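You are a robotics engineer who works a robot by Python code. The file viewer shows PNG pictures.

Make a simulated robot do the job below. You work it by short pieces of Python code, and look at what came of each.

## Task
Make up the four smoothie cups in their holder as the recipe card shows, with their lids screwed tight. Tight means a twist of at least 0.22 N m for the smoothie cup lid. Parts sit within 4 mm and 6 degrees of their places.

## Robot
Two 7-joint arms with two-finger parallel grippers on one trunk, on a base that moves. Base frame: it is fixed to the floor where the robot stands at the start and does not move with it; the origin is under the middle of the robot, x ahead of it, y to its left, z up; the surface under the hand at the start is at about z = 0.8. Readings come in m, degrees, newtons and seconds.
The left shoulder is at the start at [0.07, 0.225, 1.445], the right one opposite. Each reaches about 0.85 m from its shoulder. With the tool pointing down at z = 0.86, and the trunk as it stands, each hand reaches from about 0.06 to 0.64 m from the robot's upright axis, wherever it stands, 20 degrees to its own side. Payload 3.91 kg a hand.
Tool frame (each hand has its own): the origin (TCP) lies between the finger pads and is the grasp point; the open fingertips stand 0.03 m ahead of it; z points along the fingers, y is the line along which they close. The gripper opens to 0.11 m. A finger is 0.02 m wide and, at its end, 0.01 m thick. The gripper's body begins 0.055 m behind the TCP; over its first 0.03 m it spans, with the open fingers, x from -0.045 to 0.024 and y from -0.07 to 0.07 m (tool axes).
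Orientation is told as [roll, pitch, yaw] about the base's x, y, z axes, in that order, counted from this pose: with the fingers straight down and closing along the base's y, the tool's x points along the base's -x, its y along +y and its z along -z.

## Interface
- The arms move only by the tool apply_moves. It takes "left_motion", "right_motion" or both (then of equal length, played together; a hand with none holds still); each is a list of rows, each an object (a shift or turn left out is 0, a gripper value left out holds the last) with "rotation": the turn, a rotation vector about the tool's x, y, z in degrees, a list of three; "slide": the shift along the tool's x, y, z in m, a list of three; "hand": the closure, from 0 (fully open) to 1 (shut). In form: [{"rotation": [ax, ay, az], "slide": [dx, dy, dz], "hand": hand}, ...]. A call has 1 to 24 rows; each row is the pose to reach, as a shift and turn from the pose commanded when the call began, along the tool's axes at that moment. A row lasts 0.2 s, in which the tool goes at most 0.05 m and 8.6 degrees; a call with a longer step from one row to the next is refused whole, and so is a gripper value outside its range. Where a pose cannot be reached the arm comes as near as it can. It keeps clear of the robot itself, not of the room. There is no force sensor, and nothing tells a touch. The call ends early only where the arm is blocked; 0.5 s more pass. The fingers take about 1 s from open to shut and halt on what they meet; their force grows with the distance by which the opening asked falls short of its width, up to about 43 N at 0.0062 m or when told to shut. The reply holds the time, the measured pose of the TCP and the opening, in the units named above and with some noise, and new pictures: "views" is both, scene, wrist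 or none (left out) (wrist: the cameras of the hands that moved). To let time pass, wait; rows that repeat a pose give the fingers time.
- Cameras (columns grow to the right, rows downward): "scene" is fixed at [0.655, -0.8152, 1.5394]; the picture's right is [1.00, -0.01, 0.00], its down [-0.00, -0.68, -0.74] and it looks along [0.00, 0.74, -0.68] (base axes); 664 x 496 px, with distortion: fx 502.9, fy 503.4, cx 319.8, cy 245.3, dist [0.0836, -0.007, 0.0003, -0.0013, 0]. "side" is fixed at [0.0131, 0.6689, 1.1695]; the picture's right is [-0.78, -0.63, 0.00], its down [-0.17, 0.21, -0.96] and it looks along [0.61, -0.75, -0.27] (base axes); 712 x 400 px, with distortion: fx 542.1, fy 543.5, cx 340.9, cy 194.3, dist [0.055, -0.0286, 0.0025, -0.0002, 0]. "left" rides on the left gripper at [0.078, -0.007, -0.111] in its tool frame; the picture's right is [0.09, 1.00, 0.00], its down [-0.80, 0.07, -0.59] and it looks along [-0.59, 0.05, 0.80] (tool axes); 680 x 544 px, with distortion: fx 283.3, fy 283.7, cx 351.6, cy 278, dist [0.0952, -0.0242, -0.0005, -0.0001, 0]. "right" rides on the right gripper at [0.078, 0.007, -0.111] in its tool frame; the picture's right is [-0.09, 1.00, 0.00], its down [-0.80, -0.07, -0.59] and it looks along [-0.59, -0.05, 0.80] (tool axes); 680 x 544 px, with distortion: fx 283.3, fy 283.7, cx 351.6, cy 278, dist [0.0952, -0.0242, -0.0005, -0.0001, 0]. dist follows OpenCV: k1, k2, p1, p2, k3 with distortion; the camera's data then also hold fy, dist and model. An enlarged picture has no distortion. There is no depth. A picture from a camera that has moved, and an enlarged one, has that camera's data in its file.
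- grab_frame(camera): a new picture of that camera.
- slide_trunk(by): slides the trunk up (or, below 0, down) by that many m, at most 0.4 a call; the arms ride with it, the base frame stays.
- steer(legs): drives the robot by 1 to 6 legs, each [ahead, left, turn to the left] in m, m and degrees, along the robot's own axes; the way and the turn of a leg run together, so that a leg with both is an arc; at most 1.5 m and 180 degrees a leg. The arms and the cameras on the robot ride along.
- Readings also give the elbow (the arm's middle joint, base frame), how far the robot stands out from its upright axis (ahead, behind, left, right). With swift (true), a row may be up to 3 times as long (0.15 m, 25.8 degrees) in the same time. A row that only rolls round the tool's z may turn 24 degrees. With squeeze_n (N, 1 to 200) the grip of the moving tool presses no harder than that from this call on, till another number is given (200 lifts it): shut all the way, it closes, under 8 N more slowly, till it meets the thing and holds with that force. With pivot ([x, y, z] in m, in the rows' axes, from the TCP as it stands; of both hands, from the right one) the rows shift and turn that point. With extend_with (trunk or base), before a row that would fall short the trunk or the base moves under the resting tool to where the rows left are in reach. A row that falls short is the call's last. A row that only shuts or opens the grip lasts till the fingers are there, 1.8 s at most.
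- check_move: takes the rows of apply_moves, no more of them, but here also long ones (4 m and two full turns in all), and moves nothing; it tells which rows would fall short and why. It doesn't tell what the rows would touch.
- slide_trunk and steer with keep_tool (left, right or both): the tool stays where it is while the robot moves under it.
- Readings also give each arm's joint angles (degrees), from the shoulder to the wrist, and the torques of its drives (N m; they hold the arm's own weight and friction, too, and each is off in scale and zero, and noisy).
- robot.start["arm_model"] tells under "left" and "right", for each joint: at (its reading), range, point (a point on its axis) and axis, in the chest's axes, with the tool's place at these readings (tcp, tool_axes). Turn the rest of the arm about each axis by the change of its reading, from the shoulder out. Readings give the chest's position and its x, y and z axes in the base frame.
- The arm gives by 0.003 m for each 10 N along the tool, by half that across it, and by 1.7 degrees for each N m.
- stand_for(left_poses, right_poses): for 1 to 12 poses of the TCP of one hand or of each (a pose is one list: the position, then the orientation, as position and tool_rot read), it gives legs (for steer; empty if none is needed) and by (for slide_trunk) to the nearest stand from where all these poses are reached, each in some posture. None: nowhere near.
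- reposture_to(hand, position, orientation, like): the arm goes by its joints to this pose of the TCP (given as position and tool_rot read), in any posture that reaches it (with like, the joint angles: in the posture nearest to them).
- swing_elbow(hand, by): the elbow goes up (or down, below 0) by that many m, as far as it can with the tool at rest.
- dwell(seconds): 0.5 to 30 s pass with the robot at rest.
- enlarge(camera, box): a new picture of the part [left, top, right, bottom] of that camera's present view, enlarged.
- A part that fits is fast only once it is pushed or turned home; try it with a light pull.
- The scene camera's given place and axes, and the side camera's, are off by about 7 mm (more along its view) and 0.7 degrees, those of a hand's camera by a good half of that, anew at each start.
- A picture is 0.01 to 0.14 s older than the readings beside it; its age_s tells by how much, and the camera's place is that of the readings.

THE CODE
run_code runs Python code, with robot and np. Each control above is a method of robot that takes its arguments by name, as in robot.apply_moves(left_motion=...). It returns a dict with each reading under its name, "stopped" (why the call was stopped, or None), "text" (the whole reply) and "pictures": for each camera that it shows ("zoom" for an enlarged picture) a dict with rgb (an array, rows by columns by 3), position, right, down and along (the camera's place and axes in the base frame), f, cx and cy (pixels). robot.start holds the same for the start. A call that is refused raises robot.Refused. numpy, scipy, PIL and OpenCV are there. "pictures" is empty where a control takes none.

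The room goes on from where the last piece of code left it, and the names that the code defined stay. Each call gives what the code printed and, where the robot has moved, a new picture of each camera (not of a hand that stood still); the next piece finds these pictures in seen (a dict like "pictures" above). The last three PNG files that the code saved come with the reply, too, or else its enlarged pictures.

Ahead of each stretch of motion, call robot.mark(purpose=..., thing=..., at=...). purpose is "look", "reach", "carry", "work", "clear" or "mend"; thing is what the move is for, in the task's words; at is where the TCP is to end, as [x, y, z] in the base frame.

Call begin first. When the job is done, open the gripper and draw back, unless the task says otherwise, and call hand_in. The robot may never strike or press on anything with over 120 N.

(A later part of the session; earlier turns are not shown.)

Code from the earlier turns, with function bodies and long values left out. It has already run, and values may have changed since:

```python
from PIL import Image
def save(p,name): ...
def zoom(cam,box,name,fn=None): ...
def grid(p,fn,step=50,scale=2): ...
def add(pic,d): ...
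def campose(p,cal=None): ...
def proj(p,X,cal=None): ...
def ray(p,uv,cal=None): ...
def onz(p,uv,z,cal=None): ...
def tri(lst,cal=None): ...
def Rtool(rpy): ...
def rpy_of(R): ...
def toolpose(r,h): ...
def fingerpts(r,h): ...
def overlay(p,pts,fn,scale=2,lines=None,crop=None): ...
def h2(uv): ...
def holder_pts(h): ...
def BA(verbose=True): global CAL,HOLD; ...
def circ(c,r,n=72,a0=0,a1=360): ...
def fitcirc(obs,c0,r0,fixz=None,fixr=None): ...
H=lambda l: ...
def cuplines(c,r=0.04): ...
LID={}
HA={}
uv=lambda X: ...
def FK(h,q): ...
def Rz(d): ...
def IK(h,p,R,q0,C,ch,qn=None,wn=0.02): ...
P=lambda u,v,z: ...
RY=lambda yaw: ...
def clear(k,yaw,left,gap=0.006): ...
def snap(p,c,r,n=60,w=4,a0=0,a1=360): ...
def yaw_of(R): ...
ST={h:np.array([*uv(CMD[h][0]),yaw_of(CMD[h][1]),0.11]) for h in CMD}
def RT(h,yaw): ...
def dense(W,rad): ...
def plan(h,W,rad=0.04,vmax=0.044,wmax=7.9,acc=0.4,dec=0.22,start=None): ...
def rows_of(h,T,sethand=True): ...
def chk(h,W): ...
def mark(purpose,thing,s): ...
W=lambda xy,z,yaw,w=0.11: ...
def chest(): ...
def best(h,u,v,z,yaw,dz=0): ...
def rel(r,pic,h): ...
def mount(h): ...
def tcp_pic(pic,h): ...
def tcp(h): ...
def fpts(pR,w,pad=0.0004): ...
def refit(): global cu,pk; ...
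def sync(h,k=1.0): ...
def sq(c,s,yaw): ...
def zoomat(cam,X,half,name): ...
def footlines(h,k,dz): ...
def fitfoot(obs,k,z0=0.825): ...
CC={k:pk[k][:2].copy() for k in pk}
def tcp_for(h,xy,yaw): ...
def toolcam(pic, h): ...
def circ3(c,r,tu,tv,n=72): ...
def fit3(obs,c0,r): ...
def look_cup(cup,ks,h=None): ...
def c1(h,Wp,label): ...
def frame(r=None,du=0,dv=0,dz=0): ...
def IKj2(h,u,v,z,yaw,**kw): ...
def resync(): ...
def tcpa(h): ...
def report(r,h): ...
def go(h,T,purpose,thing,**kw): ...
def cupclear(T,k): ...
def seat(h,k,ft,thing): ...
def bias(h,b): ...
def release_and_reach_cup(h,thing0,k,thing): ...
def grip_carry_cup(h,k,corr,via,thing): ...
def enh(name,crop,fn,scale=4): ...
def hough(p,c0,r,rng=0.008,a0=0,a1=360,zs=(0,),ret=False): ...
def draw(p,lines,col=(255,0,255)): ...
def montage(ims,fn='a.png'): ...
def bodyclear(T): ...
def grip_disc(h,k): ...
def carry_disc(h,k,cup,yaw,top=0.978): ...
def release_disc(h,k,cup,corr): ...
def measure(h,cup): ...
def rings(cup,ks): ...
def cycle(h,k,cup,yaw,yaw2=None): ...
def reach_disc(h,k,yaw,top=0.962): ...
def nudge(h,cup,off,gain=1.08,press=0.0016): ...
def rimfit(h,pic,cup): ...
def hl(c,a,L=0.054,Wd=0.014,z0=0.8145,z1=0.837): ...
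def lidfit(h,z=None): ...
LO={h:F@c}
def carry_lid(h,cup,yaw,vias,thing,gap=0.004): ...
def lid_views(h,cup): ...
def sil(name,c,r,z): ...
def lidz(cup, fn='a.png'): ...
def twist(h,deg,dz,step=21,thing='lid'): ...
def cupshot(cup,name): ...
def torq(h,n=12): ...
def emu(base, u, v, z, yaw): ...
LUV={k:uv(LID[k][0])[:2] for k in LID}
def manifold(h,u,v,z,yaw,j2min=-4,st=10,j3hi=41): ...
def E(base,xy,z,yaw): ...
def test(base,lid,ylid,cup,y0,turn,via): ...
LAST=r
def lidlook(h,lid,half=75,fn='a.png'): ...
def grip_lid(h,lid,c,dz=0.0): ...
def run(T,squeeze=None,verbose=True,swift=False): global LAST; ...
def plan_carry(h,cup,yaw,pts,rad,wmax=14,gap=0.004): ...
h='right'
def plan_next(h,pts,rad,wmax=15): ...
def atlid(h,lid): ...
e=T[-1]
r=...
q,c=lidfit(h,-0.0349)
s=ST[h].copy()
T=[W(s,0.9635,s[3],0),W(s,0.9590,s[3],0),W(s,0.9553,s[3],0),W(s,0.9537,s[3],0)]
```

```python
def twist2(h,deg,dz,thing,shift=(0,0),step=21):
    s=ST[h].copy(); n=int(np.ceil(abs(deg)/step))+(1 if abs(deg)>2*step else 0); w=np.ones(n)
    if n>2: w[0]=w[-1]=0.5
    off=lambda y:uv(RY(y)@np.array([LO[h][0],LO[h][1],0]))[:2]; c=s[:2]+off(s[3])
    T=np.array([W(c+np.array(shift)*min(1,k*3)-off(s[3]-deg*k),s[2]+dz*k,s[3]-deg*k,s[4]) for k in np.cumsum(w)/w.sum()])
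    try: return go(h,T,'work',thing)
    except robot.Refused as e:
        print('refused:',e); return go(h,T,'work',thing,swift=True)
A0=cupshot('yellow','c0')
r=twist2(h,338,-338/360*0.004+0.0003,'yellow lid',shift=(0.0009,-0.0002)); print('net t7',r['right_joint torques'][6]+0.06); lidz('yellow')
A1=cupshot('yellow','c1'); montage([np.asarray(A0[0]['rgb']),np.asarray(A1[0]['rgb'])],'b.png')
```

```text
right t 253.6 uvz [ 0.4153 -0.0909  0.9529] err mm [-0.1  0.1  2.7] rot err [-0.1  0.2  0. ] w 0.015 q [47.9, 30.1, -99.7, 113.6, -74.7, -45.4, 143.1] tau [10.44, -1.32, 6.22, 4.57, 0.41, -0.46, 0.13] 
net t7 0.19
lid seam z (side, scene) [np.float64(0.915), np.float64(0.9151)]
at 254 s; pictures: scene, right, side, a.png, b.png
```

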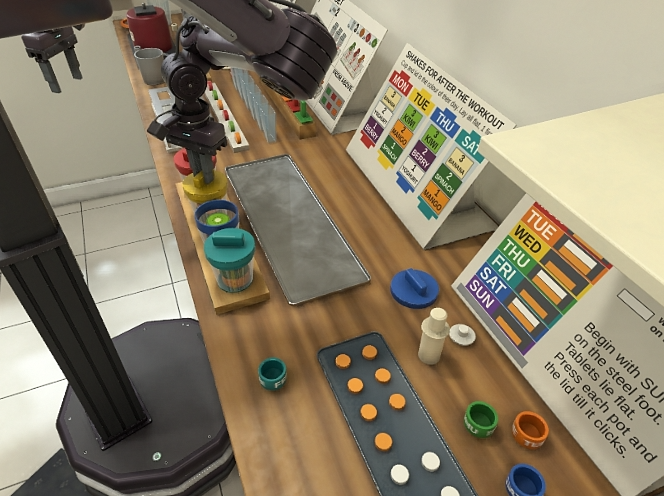

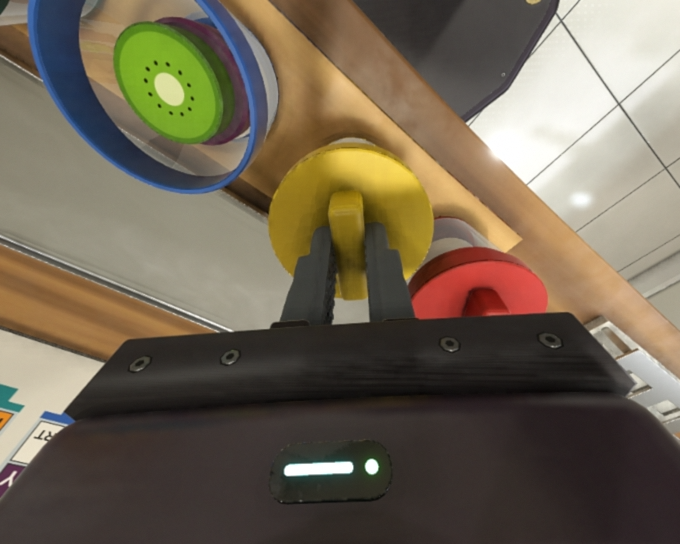

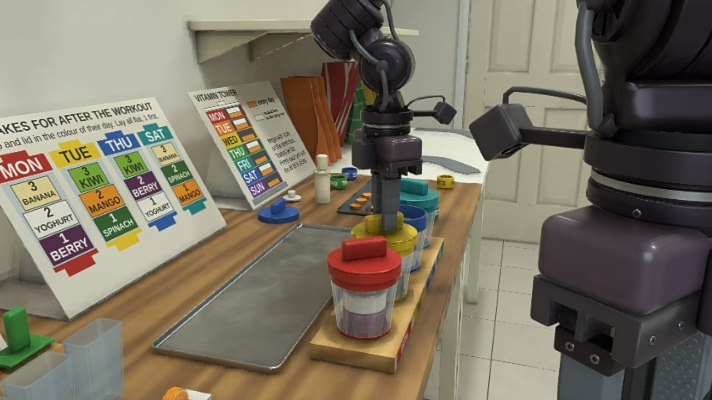

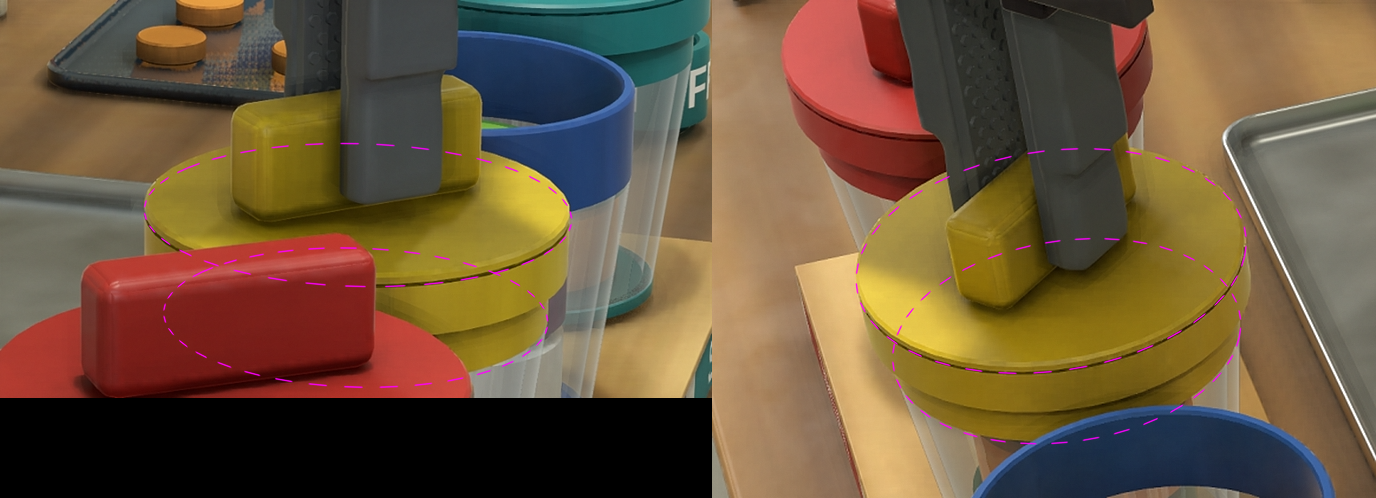

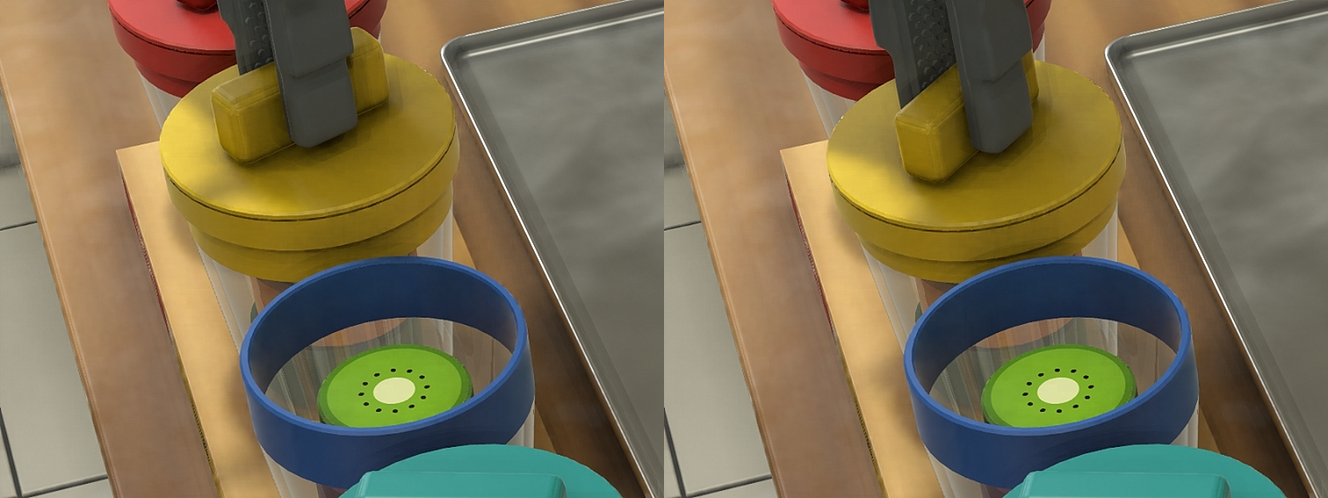

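```python
r=twist2(h,14,0,'yellow lid'); print('net t7',r['right_joint torques'][6]+0.06)
```

```text
right t 254.2 uvz [ 0.416  -0.0903  0.9524] err mm [0.7 0.6 2.2] rot err [-0.2  0.3  0.6] w 0.0151 q [45.6, 30.6, -97.1, 113.3, -76.0, -46.4, 155.6] tau [10.51, 0.25, 5.36, 5.0, 0.24, -0.26, 0.19] 
net t7 0.25
at 254 s; pictures: scene, right, side
```

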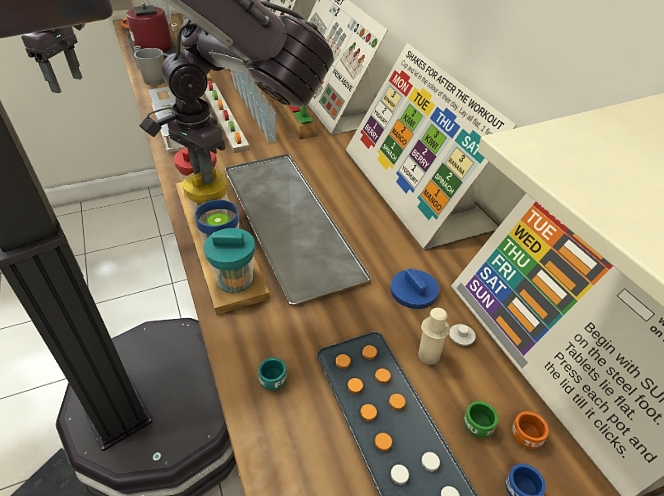

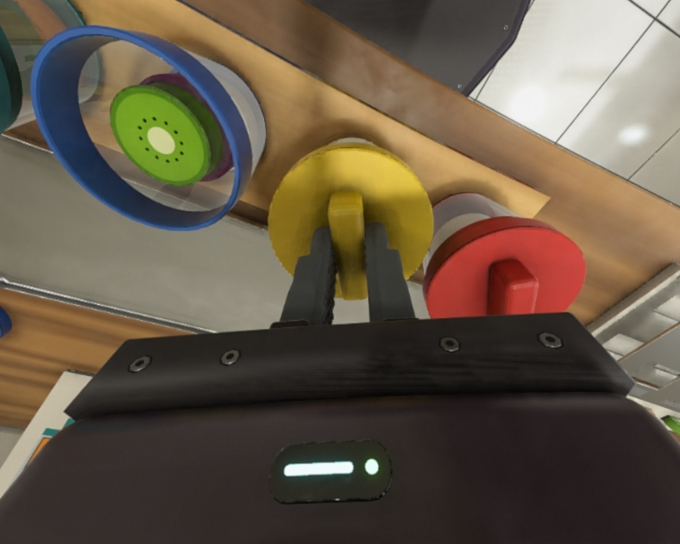

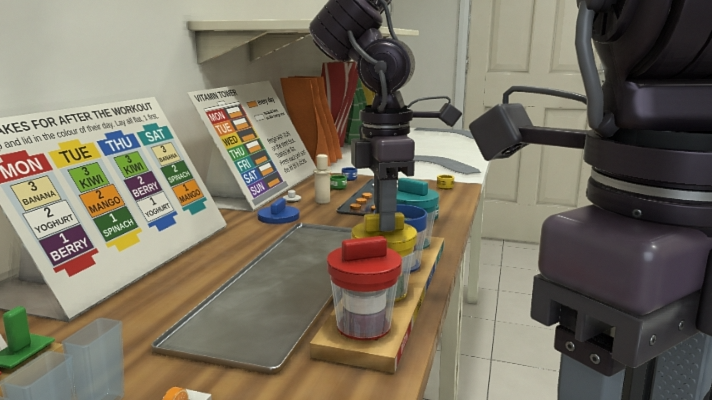

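```python
r=twist2(h,11,0.0002,'yellow lid',shift=(0.0004,0)); print('net t7',r['right_joint torques'][6]+0.06, r["right joints allow a turn about the tool's z of"])
```

```text
right t 255.0 uvz [ 0.4157 -0.0902  0.9528] err mm [0.1 0.5 2.4] rot err [-0.1  0.3  0.6] w 0.0152 q [43.8, 30.9, -95.2, 113.2, -76.9, -47.5, 165.7] tau [10.06, -0.7, 5.85, 5.15, 0.49, -0.48, 0.36] 
net t7 0.42 [10.0, -360.0]
at 255 s; pictures: scene, right, side
```

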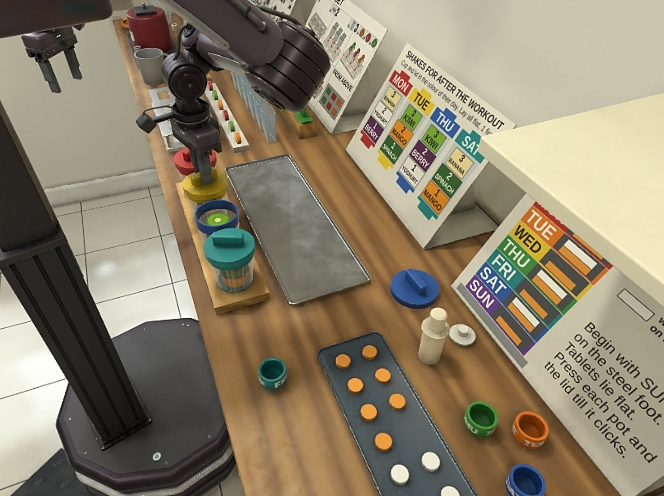

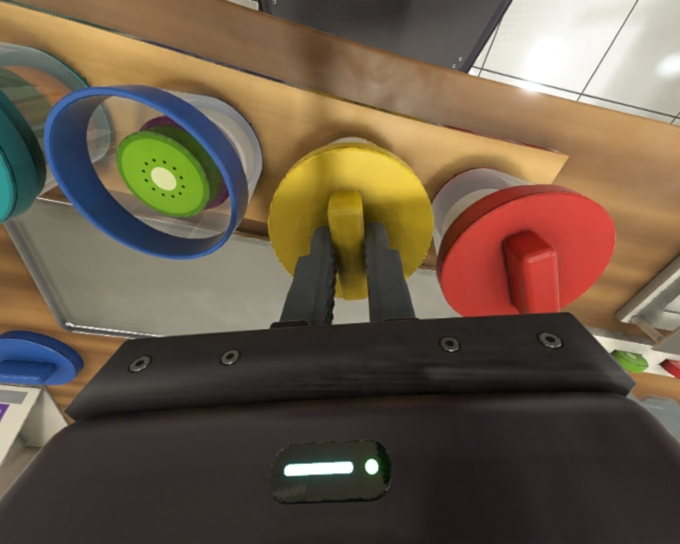

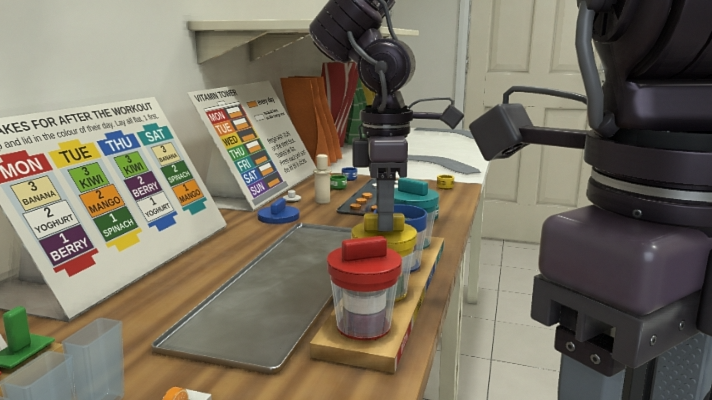

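```python
za=zoom('scene',[450,100,570,190],'sh1'); zb=zoom('side',[170,0,310,79],'sh2')
montage([np.asarray(za['rgb']),np.asarray(zb['rgb'])],'a.png')
zc=zoom('side',[250,0,530,157],'w1'); 
q=np.array(LAST['right_joint angles']); C,ch=frame(); a,B,pts,ax=FK('right',q); J=np.array([C@p_+ch for p_ in pts]); print(np.round([uv(j) for j in J],3))
def sph(pic,c,r):
    n=np.array(pic['along']); e1=np.array(pic['right']); e2=np.array(pic['down']); t=np.linspace(0,2*np.pi,60)
    return c+r*(np.outer(np.cos(t),e1)+np.outer(np.sin(t),e2))
zd=zoom('scene',[110,0,350,180],'w2')
montage([draw(zc,[sph(zc,J[i],0.055) for i in(4,5,6)]),draw(zd,[sph(zd,J[i],0.055) for i in(4,5,6)])],'b.png')
```

```text
[[ 0.291 -0.209  1.445]
 [ 0.309 -0.277  1.445]
 [ 0.373 -0.308  1.389]
 [ 0.522 -0.362  1.251]
 [ 0.472 -0.087  1.192]
 [ 0.416 -0.09   1.141]
 [ 0.416 -0.091  1.086]]
at 255 s; pictures: a.png, b.png
```

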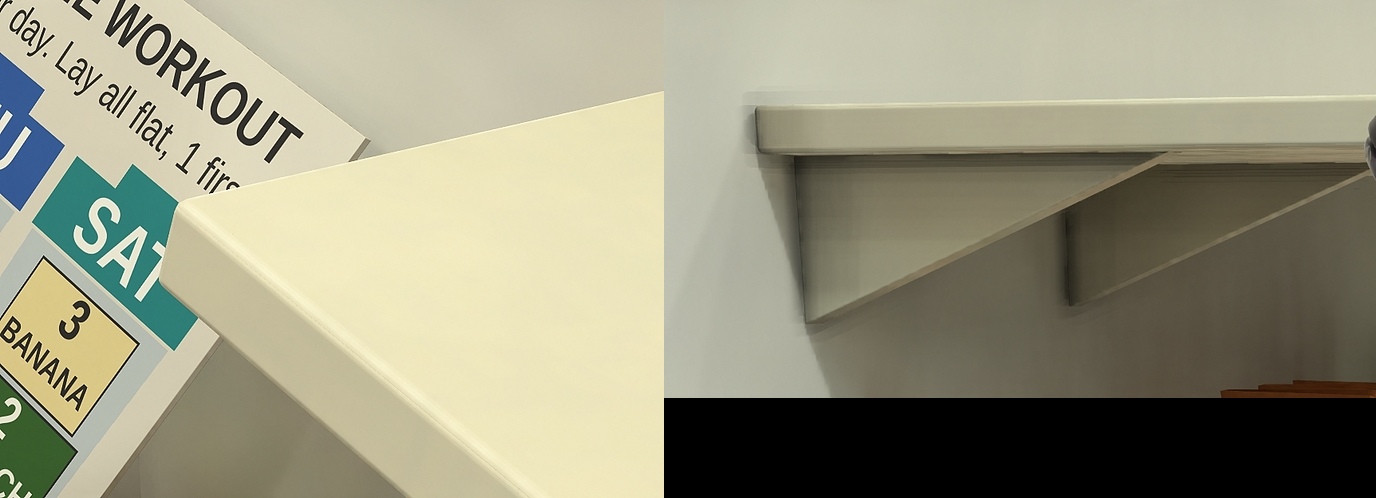

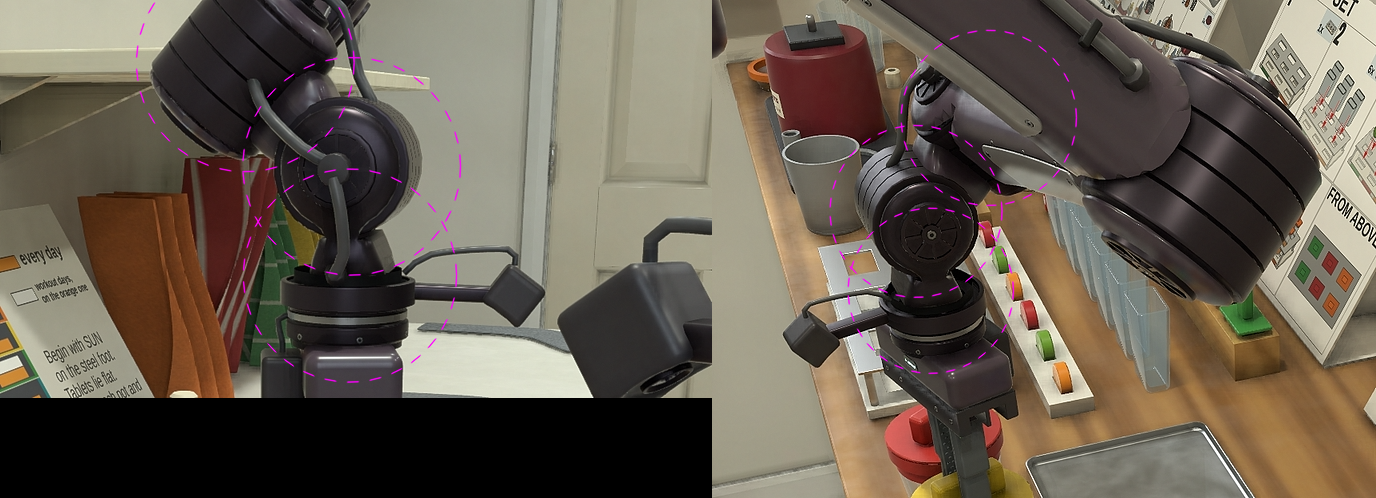

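```python
def corner(pxs,e0,e1):
    t,d=ray(za,pxs); t2,d0=ray(zb,e0); _,d1=ray(zb,e1); n=np.cross(d0,d1); return uv(t+d*((t2-t)@n)/(d@n))
ct=corner((176,203),(100,106),(700,96)); cb=corner((158,280),(100,153),(700,149)); print(ct,cb)
print('edges',uv(onz(za,(660,93),ct[2])),uv(onz(za,(500,470),ct[2])))
def shelfdist(X):
    X=np.atleast_2d(X); d=np.stack([np.maximum(min(ct[0],cb[0])-X[:,0],0),np.maximum(X[:,1]-max(ct[1],cb[1]),0),np.maximum(np.maximum(cb[2]-X[:,2],X[:,2]-ct[2]),0)],1); return np.linalg.norm(d,axis=1)
def armclear(u,v,z,yaw):
    M=manifold('right',u,v,z,yaw,st=20,j3hi=-60); C,ch=frame(); out=[]
    for m in M:
        pts=np.array([uv(C@p_+ch) for p_ in FK('right',m[:7])[2]])
        out.append((int(m[2]),int((m[6]+180)%360-180),round(float(min(shelfdist(np.linspace(pts[3],pts[4],12)).min()-0.055,shelfdist(pts[5])[0]-0.045)),3)))
    return out
lt=LUV['blue']
for d in[(0,0,0.848),(0,0,0.87),(0,0,0.90),(0,0.03,0.865),(-0.01,0.06,0.89),(-0.06,0.10,0.93),(-0.06,0.03,0.90)]:
    print(d,armclear(lt[0]+d[0],lt[1]+d[1],d[2],274))
```

```text
[ 0.6931 -0.5631  1.2195] [ 0.6967 -0.559   1.1972]
edges [ 0.8226 -0.5629  1.2195] [ 0.6931 -0.6675  1.2195]
(0, 0, 0.848) [(-144, -137, 0.095), (-124, -152, 0.09), (-104, -165, 0.084), (-84, -176, 0.078), (-64, 172, 0.071)]
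(0, 0, 0.87) [(-144, -139, 0.088), (-124, -152, 0.082), (-104, -164, 0.075), (-84, -174, 0.068), (-64, 176, 0.061)]
(0, 0, 0.9) [(-144, -142, 0.083), (-124, -153, 0.075), (-104, -163, 0.068), (-84, -171, 0.06), (-64, -179, 0.053)]
(0, 0.03, 0.865) [(-144, -136, 0.111), (-124, -149, 0.103), (-104, -161, 0.095), (-84, -171, 0.088), (-64, 178, 0.082)]
(-0.01, 0.06, 0.89) [(-144, -135, 0.125), (-124, -146, 0.114), (-104, -156, 0.106), (-84, -164, 0.1), (-64, -172, 0.095)]
(-0.06, 0.1, 0.93) [(-144, -131, 0.149), (-124, -140, 0.137), (-104, -146, 0.128), (-84, -151, 0.123), (-64, -157, 0.12)]
(-0.06, 0.03, 0.9) [(-144, -140, 0.099), (-124, -149, 0.092), (-104, -156, 0.087), (-84, -161, 0.083), (-64, -167, 0.079)]
at 255 s; pictures: none, as the robot has not moved
```

```python
t,d=ray(zb,(92,108)); tu,du_=uv(t),uv(d); print('shelf back corner',tu+du_*(-0.561-tu[1])/du_[1])
h='right'; s=ST[h].copy(); lt=LUV['blue'].copy(); yaw=274
c0=LID['blue'][0]; pic=zoomat('scene',c0,40,'bl'); c=hough(pic,[c0[0],c0[1],0.8138],0.0457,rng=0.003); print('blue lid',uv(c),lt)
Image.fromarray(draw(pic,[circ(c,0.0457)]+hl(c,np.radians(HA['blue'])))).save('a.png')
ax_=np.array([np.cos(np.radians(94)),np.sin(np.radians(94))])
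T=plan_next(h,[W(s,1.0,s[3]+8,0.04),W((0.60,-0.24),0.99,175,0.04),W(lt+0.06*ax_,0.905,yaw-4,0.036),W(lt+0.012*ax_,0.862,yaw,0.036),W(lt,0.848,yaw,0.036)],[0.02,0.1,0.03,0.01],wmax=15.5)
print(len(T)); print(np.round(T,3)); c1(h,T[:24],'reach')
e=T[-1]
for y0 in(345,355):
    c1(h,list(T[[2,6,10,14,18,-1]])+[W(lt+[-0.02,0.04],0.90,yaw,0),W((0.56,-0.25),1.0,305,0),W(CC['blue'],0.995,y0-8,0),W(CC['blue'],0.954,y0,0),W(CC['blue'],0.952,200,0),W(CC['blue'],0.952,100,0),W(CC['blue'],0.952,y0-372,0)],'all')
```

```text
shelf back corner [ 1.0136 -0.561   1.2184]
blue lid [ 0.7368 -0.432   0.8138] [ 0.7366 -0.4323]
23
[[  0.416  -0.091   0.95   17.      0.04 ]
 [  0.416  -0.091   0.962  18.905   0.04 ]
 [  0.417  -0.092   0.995  24.948   0.04 ]
 [  0.433  -0.105   0.999  39.256   0.04 ]
 [  0.452  -0.12    0.998  54.317   0.04 ]
 [  0.47   -0.135   0.997  69.377   0.04 ]
 [  0.489  -0.15    0.996  84.437   0.04 ]
 [  0.507  -0.165   0.995  99.498   0.04 ]
 [  0.526  -0.18    0.994 114.558   0.04 ]
 [  0.544  -0.195   0.993 129.618   0.04 ]
 [  0.563  -0.21    0.992 144.679   0.04 ]
 [  0.581  -0.225   0.991 159.739   0.04 ]
 [  0.6    -0.242   0.986 174.799   0.04 ]
 [  0.621  -0.261   0.977 189.86    0.039]
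 [  0.642  -0.282   0.963 204.92    0.039]
 [  0.663  -0.303   0.95  219.981   0.038]
 [  0.684  -0.324   0.936 235.041   0.037]
 [  0.705  -0.345   0.923 250.101   0.037]
 [  0.725  -0.365   0.91  264.603   0.036]
 [  0.734  -0.393   0.886 271.756   0.036]
 [  0.735  -0.415   0.866 273.577   0.036]
 [  0.736  -0.428   0.853 274.      0.036]
 [  0.737  -0.432   0.848 274.      0.036]]
reach : every row is in reach
all : every row is in reach
all : every row is in reach
at 255 s; pictures: scene, side, a.png
```

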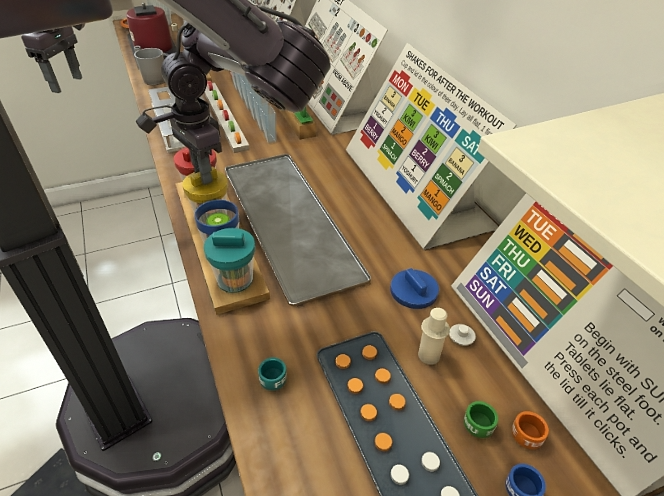

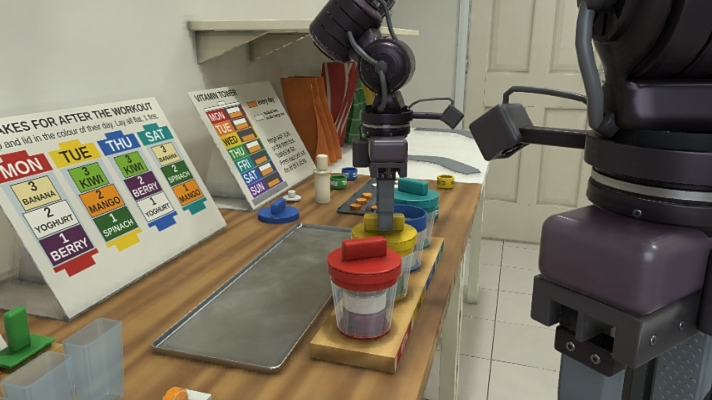

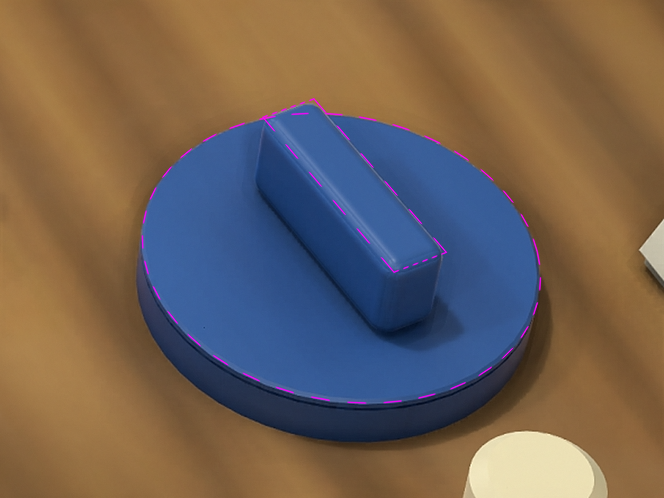

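```python
T[-1,2]=0.8485
mark('clear','yellow lid',T[2]); run({h:T[:1]})
assert LAST['right_grip_width']>0.03
go(h,T[1:],'reach','blue lid',swift=True)
c=atlid(h,'blue'); lidz('yellow')
```

```text
right t 256.3 uvz [ 0.4159 -0.0896  0.9516] err mm [0.2 1.2 1.2] rot err [-0.1  0.3  0.1] w 0.0402 q [43.7, 30.9, -95.1, 113.0, -76.9, -47.5, 166.1] tau [8.79, -0.29, 4.42, 6.09, 0.01, -0.06, -0.11] 
right t 261.9 uvz [ 0.7374 -0.4322  0.8499] err mm [0.8 0.  1.4] rot err [0.  0.1 0. ] w 0.0359 q [63.6, 45.3, -129.1, 48.4, -31.4, 17.7, -148.9] tau [15.62, 4.23, 3.24, -2.87, -0.14, -0.2, -0.02] 
lid in tool (x,-y,-z) mm [ -0.5     -0.35   -36.0771] by pose [ 0.0176 -0.7312 35.9518]
free z [ -0.5   -0.35 -35.5 ]
lid seam z (side, scene) [np.float64(0.9147), np.float64(0.9145)]
at 262 s; pictures: scene, right, side, b.png, a.png
```

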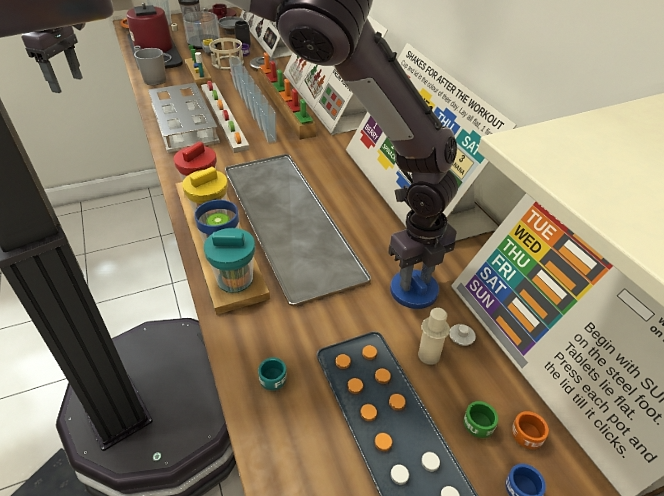

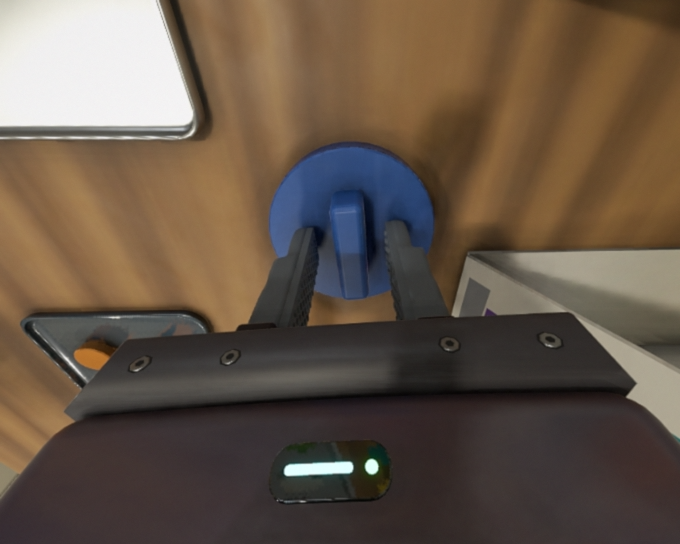

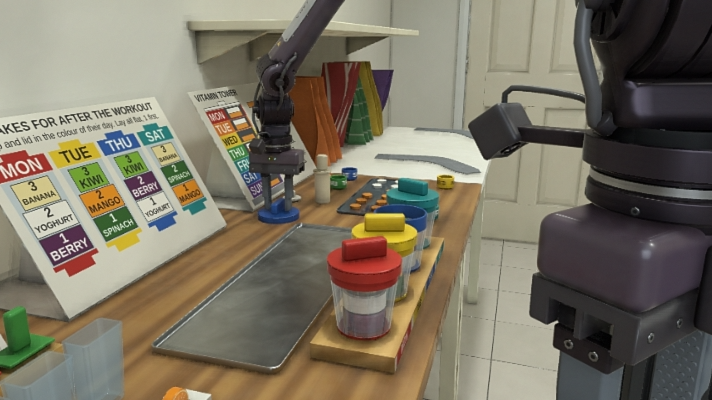

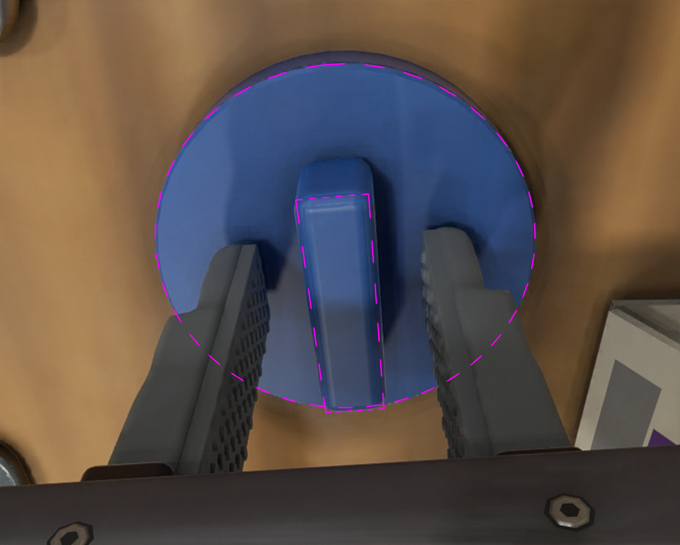

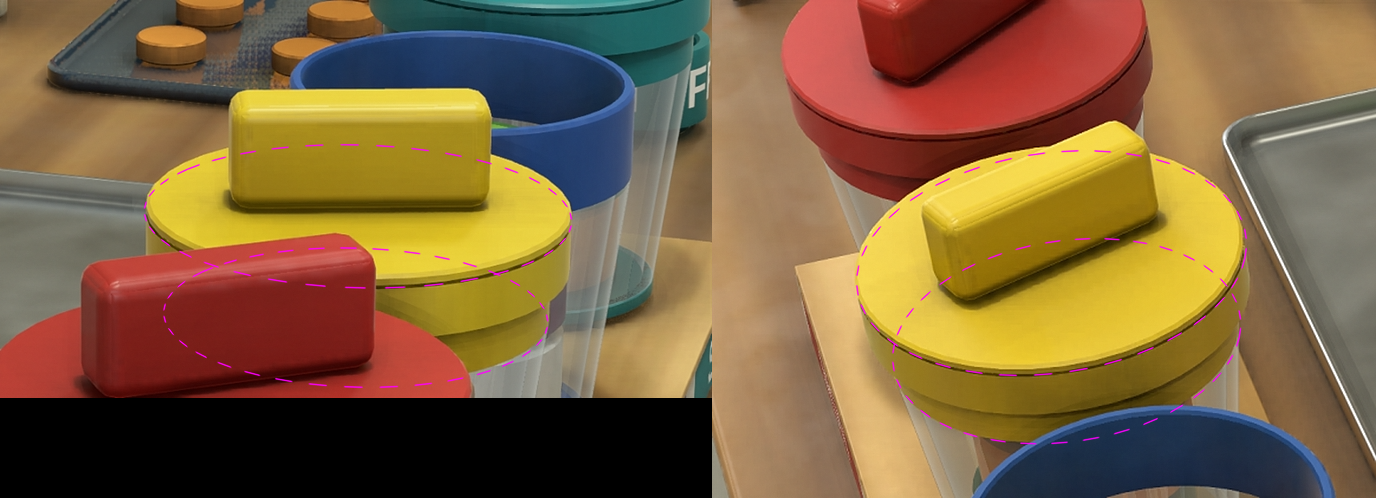

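```python
c,c2=grip_lid(h,'blue',np.array([-0.0005,-0.0004,0]),-0.0007)
assert abs(LAST['right_grip_width']-0.0151)<0.001 and np.abs(c[:2]).max()<0.0015
s=ST[h].copy(); bias(h,[0.0005,0,0]); s=ST[h].copy()
T=plan_carry(h,'blue',346,[W(s,0.88,s[3],0),W((0.56,-0.26),1.005,305,0)],[0.02,0.1,0.02],wmax=8.4,gap=0.005); print(len(T)); print(np.round(T,3))
e=T[-1]; r=robot.check_move(right_motion=rows_of(h,np.array(list(T[1:-1:2])+[e]+[W(e,0.952,346-372*k,0) for k in np.linspace(0,1,10)]))); print(r['text']); assert 'every row' in r['text']
go(h,T,'carry','blue lid')
lid_views(h,'blue'); q,c=lidfit(h,-0.0349); print(c*1000)
```

```text
right t 263.8 uvz [ 0.7374 -0.4322  0.8491] err mm [0.5 0.5 1.3] rot err [-0.1  0.2  0.1] w 0.0153 q [63.5, 44.9, -129.1, 47.9, -31.5, 18.0, -148.8] tau [14.47, 3.78, 2.55, -3.02, -0.35, -0.2, -0.02] 
lid in tool (x,-y,-z) mm [ -1.      -0.     -35.3141] by pose [ 0.0637 -0.73   35.1906]
free z [ -1.15  -0.   -35.5 ]
TCP over lid edge 0.047214078716436236
15
[[  0.737  -0.433   0.858 274.      0.   ]
 [  0.731  -0.427   0.882 275.079   0.   ]
 [  0.705  -0.401   0.903 279.677   0.   ]
 [  0.677  -0.374   0.923 284.588   0.   ]
 [  0.649  -0.346   0.942 289.499   0.   ]
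 [  0.621  -0.319   0.962 294.416   0.   ]
 [  0.591  -0.292   0.98  299.915   0.   ]
 [  0.557  -0.267   0.993 306.472   0.   ]
 [  0.521  -0.244   1.001 314.173   0.   ]
 [  0.483  -0.225   1.001 322.557   0.   ]
 [  0.447  -0.209   1.    330.734   0.   ]
 [  0.421  -0.197   0.996 337.315   0.   ]
 [  0.415  -0.195   0.981 342.052   0.   ]
 [  0.415  -0.195   0.97  344.946   0.   ]
 [  0.415  -0.195   0.965 346.      0.   ]]
every row is in reach
right t 267.9 uvz [ 0.4158 -0.1944  0.9659] err mm [0.6 0.3 0.7] rot err [ 0.1  0.2 -0.1] w 0.0153 q [71.5, 45.4, -130.9, 128.0, -49.2, -41.3, -169.4] tau [9.46, 0.95, 3.57, 5.53, 0.01, -0.15, -0.09] 
lid edge centre - cup rim (mm) [0.4991 0.3508 5.6787]
[ -0.85  -0.15 -34.9 ]
at 268 s; pictures: scene, right, side, a.png, b.png
```

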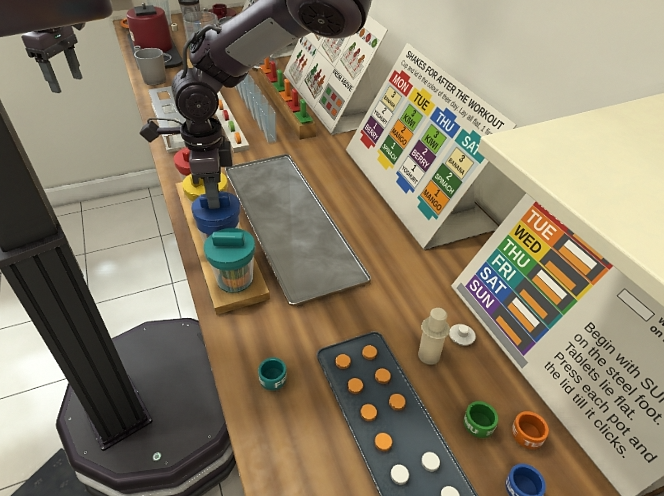

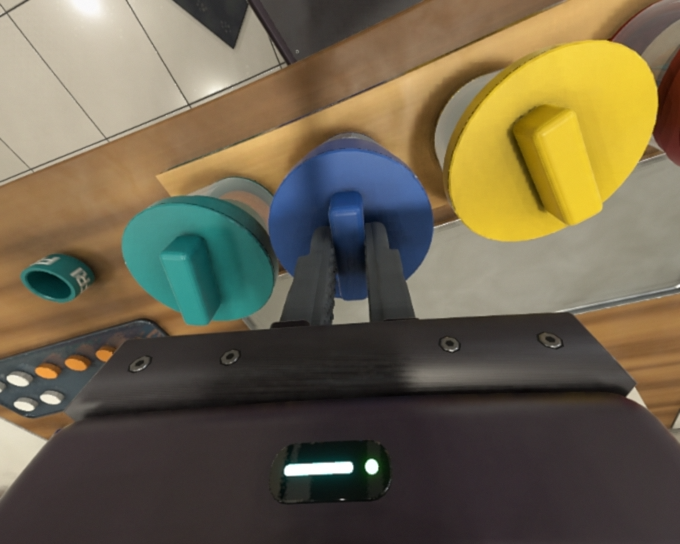

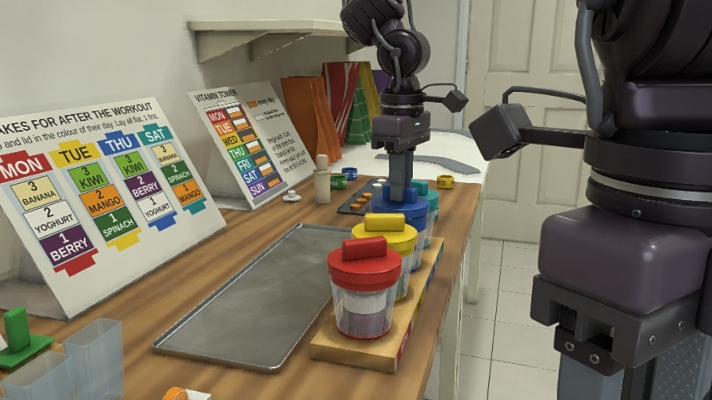

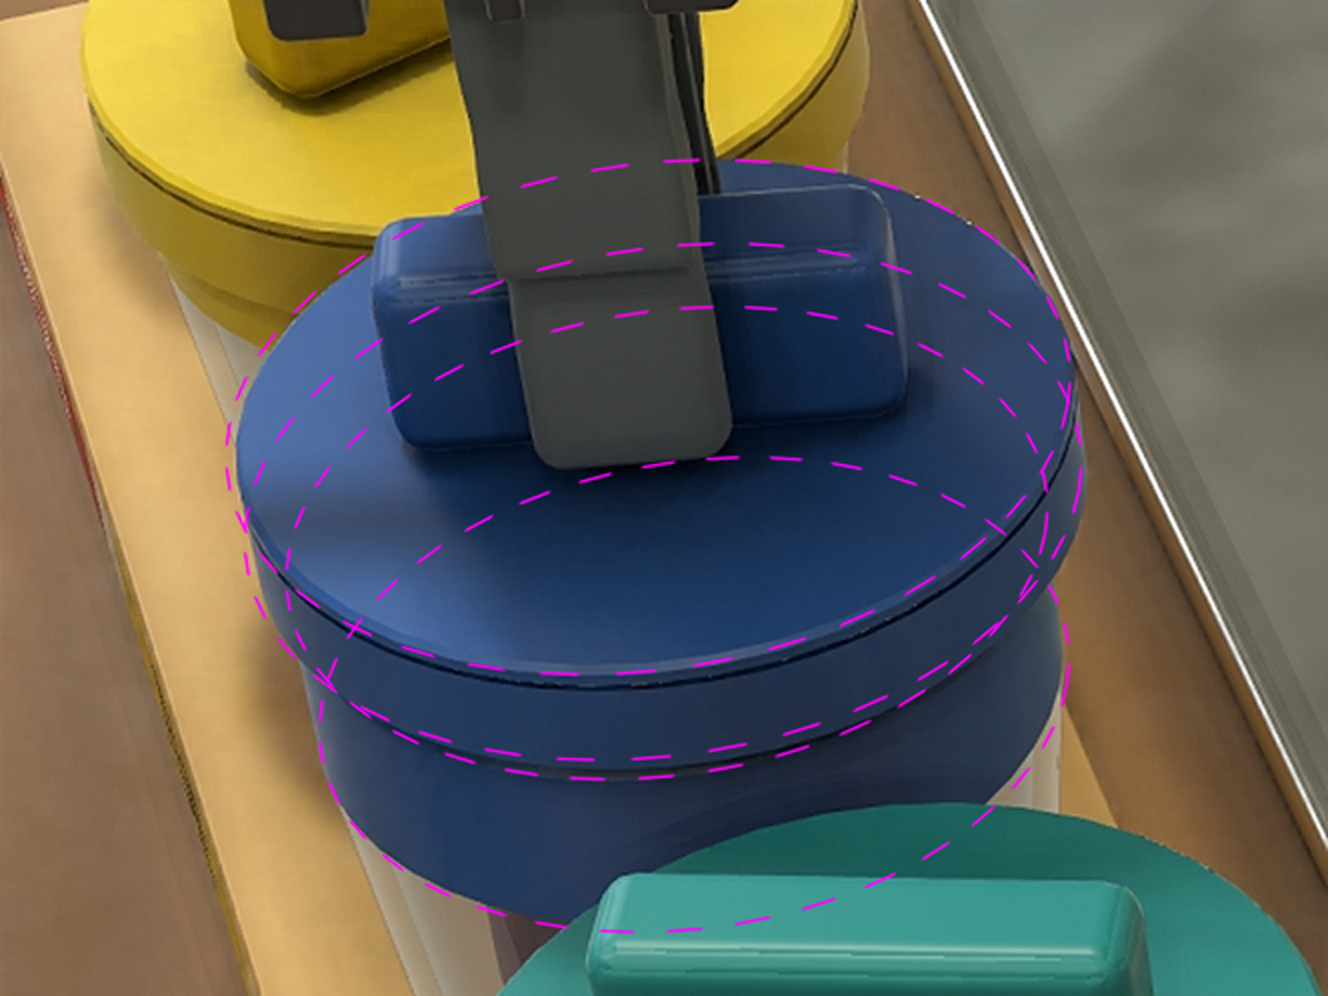

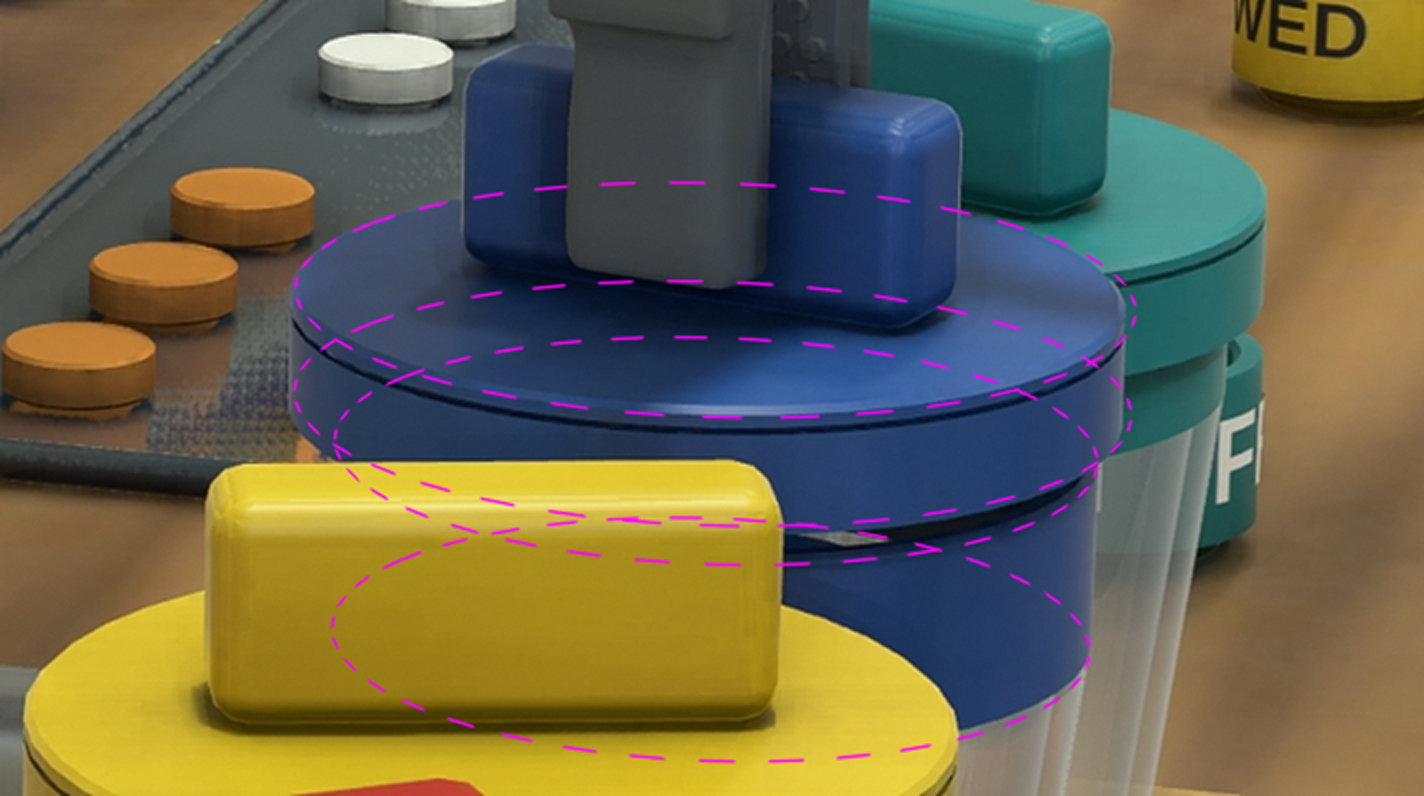

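```python
LO[h][0]=-0.0009; LO[h][1]=0
s=ST[h].copy(); s[:2]+=[-0.0012,0.0004]
T=[W(s,0.9635,s[3],0),W(s,0.9590,s[3],0),W(s,0.9555,s[3],0),W(s,0.9541,s[3],0)]
mark('carry','blue lid',T[-1]); run({h:T}); lidz('blue')
```

```text
right t 269.1 uvz [ 0.4136 -0.1935  0.9566] err mm [-0.4  0.9  2.5] rot err [-0.1 -0.  -0.1] w 0.0153 q [70.1, 44.4, -131.4, 126.2, -47.6, -42.1, -170.4] tau [8.44, 0.76, 3.64, 4.55, 0.05, 0.34, -0.06] 
lid seam z (side, scene) [np.float64(0.9116), np.float64(0.9186)]
at 269 s; pictures: scene, right, side, a.png
```

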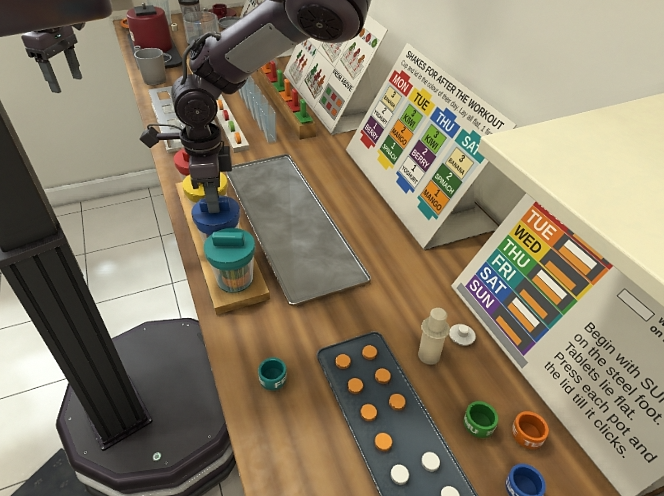

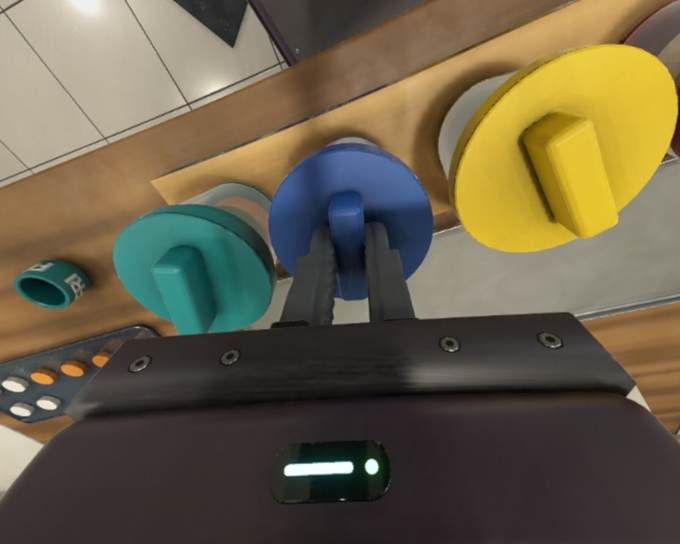

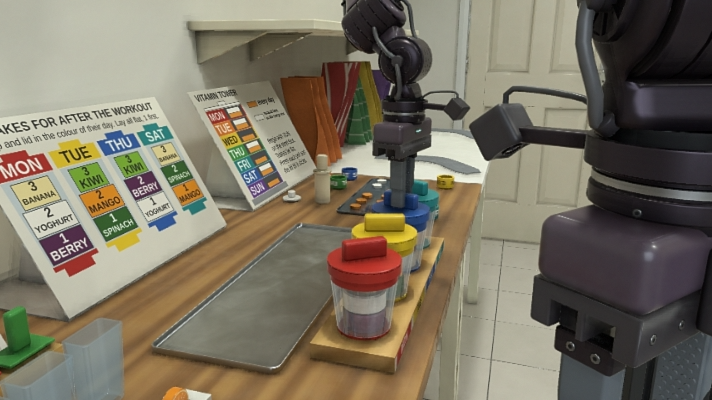

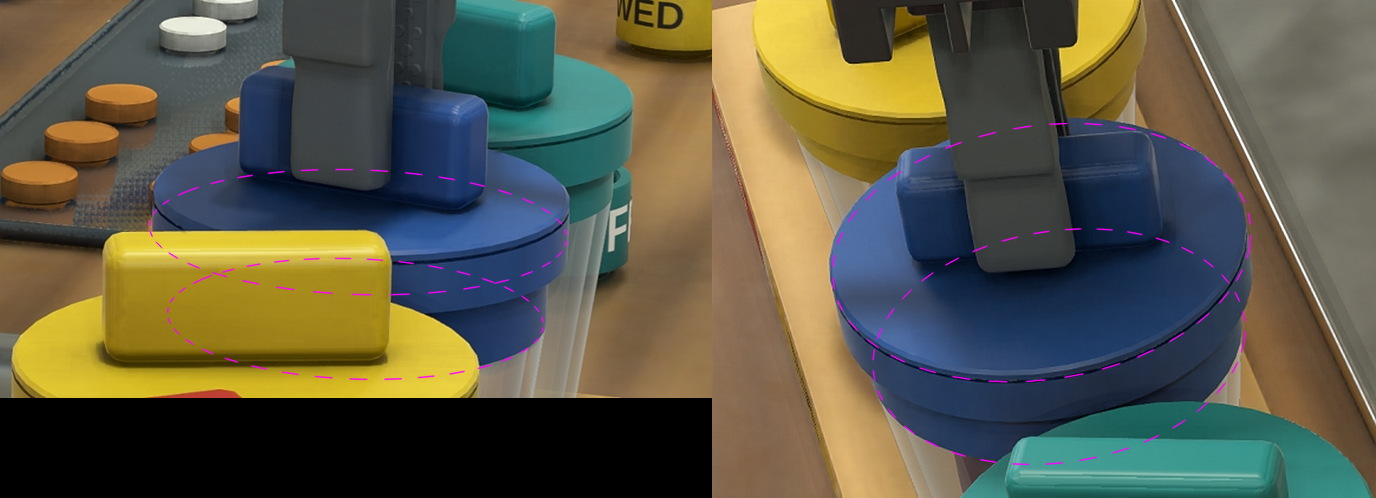

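```python
r=twist2(h,352,-352/360*0.004+0.0004,'blue lid',shift=(0.0007,-0.0003)); print('net t7',r['right_joint torques'][6]+0.06,r["right joints allow a turn about the tool's z of"]); lidz('blue')
```

```text
right t 273.1 uvz [ 0.4147 -0.1948  0.9525] err mm [ 0.1 -0.   1.9] rot err [0.1 0.  0.4] w 0.0153 q [17.5, 56.2, -72.3, 124.0, -64.1, -54.1, 158.1] tau [4.21, 5.44, 3.7, 5.88, -0.12, -0.25, 0.33] 
net t7 0.39 [210.0, -360.0]
lid seam z (side, scene) [np.float64(0.9147), np.float64(0.9149)]
at 273 s; pictures: scene, right, side, a.png
```

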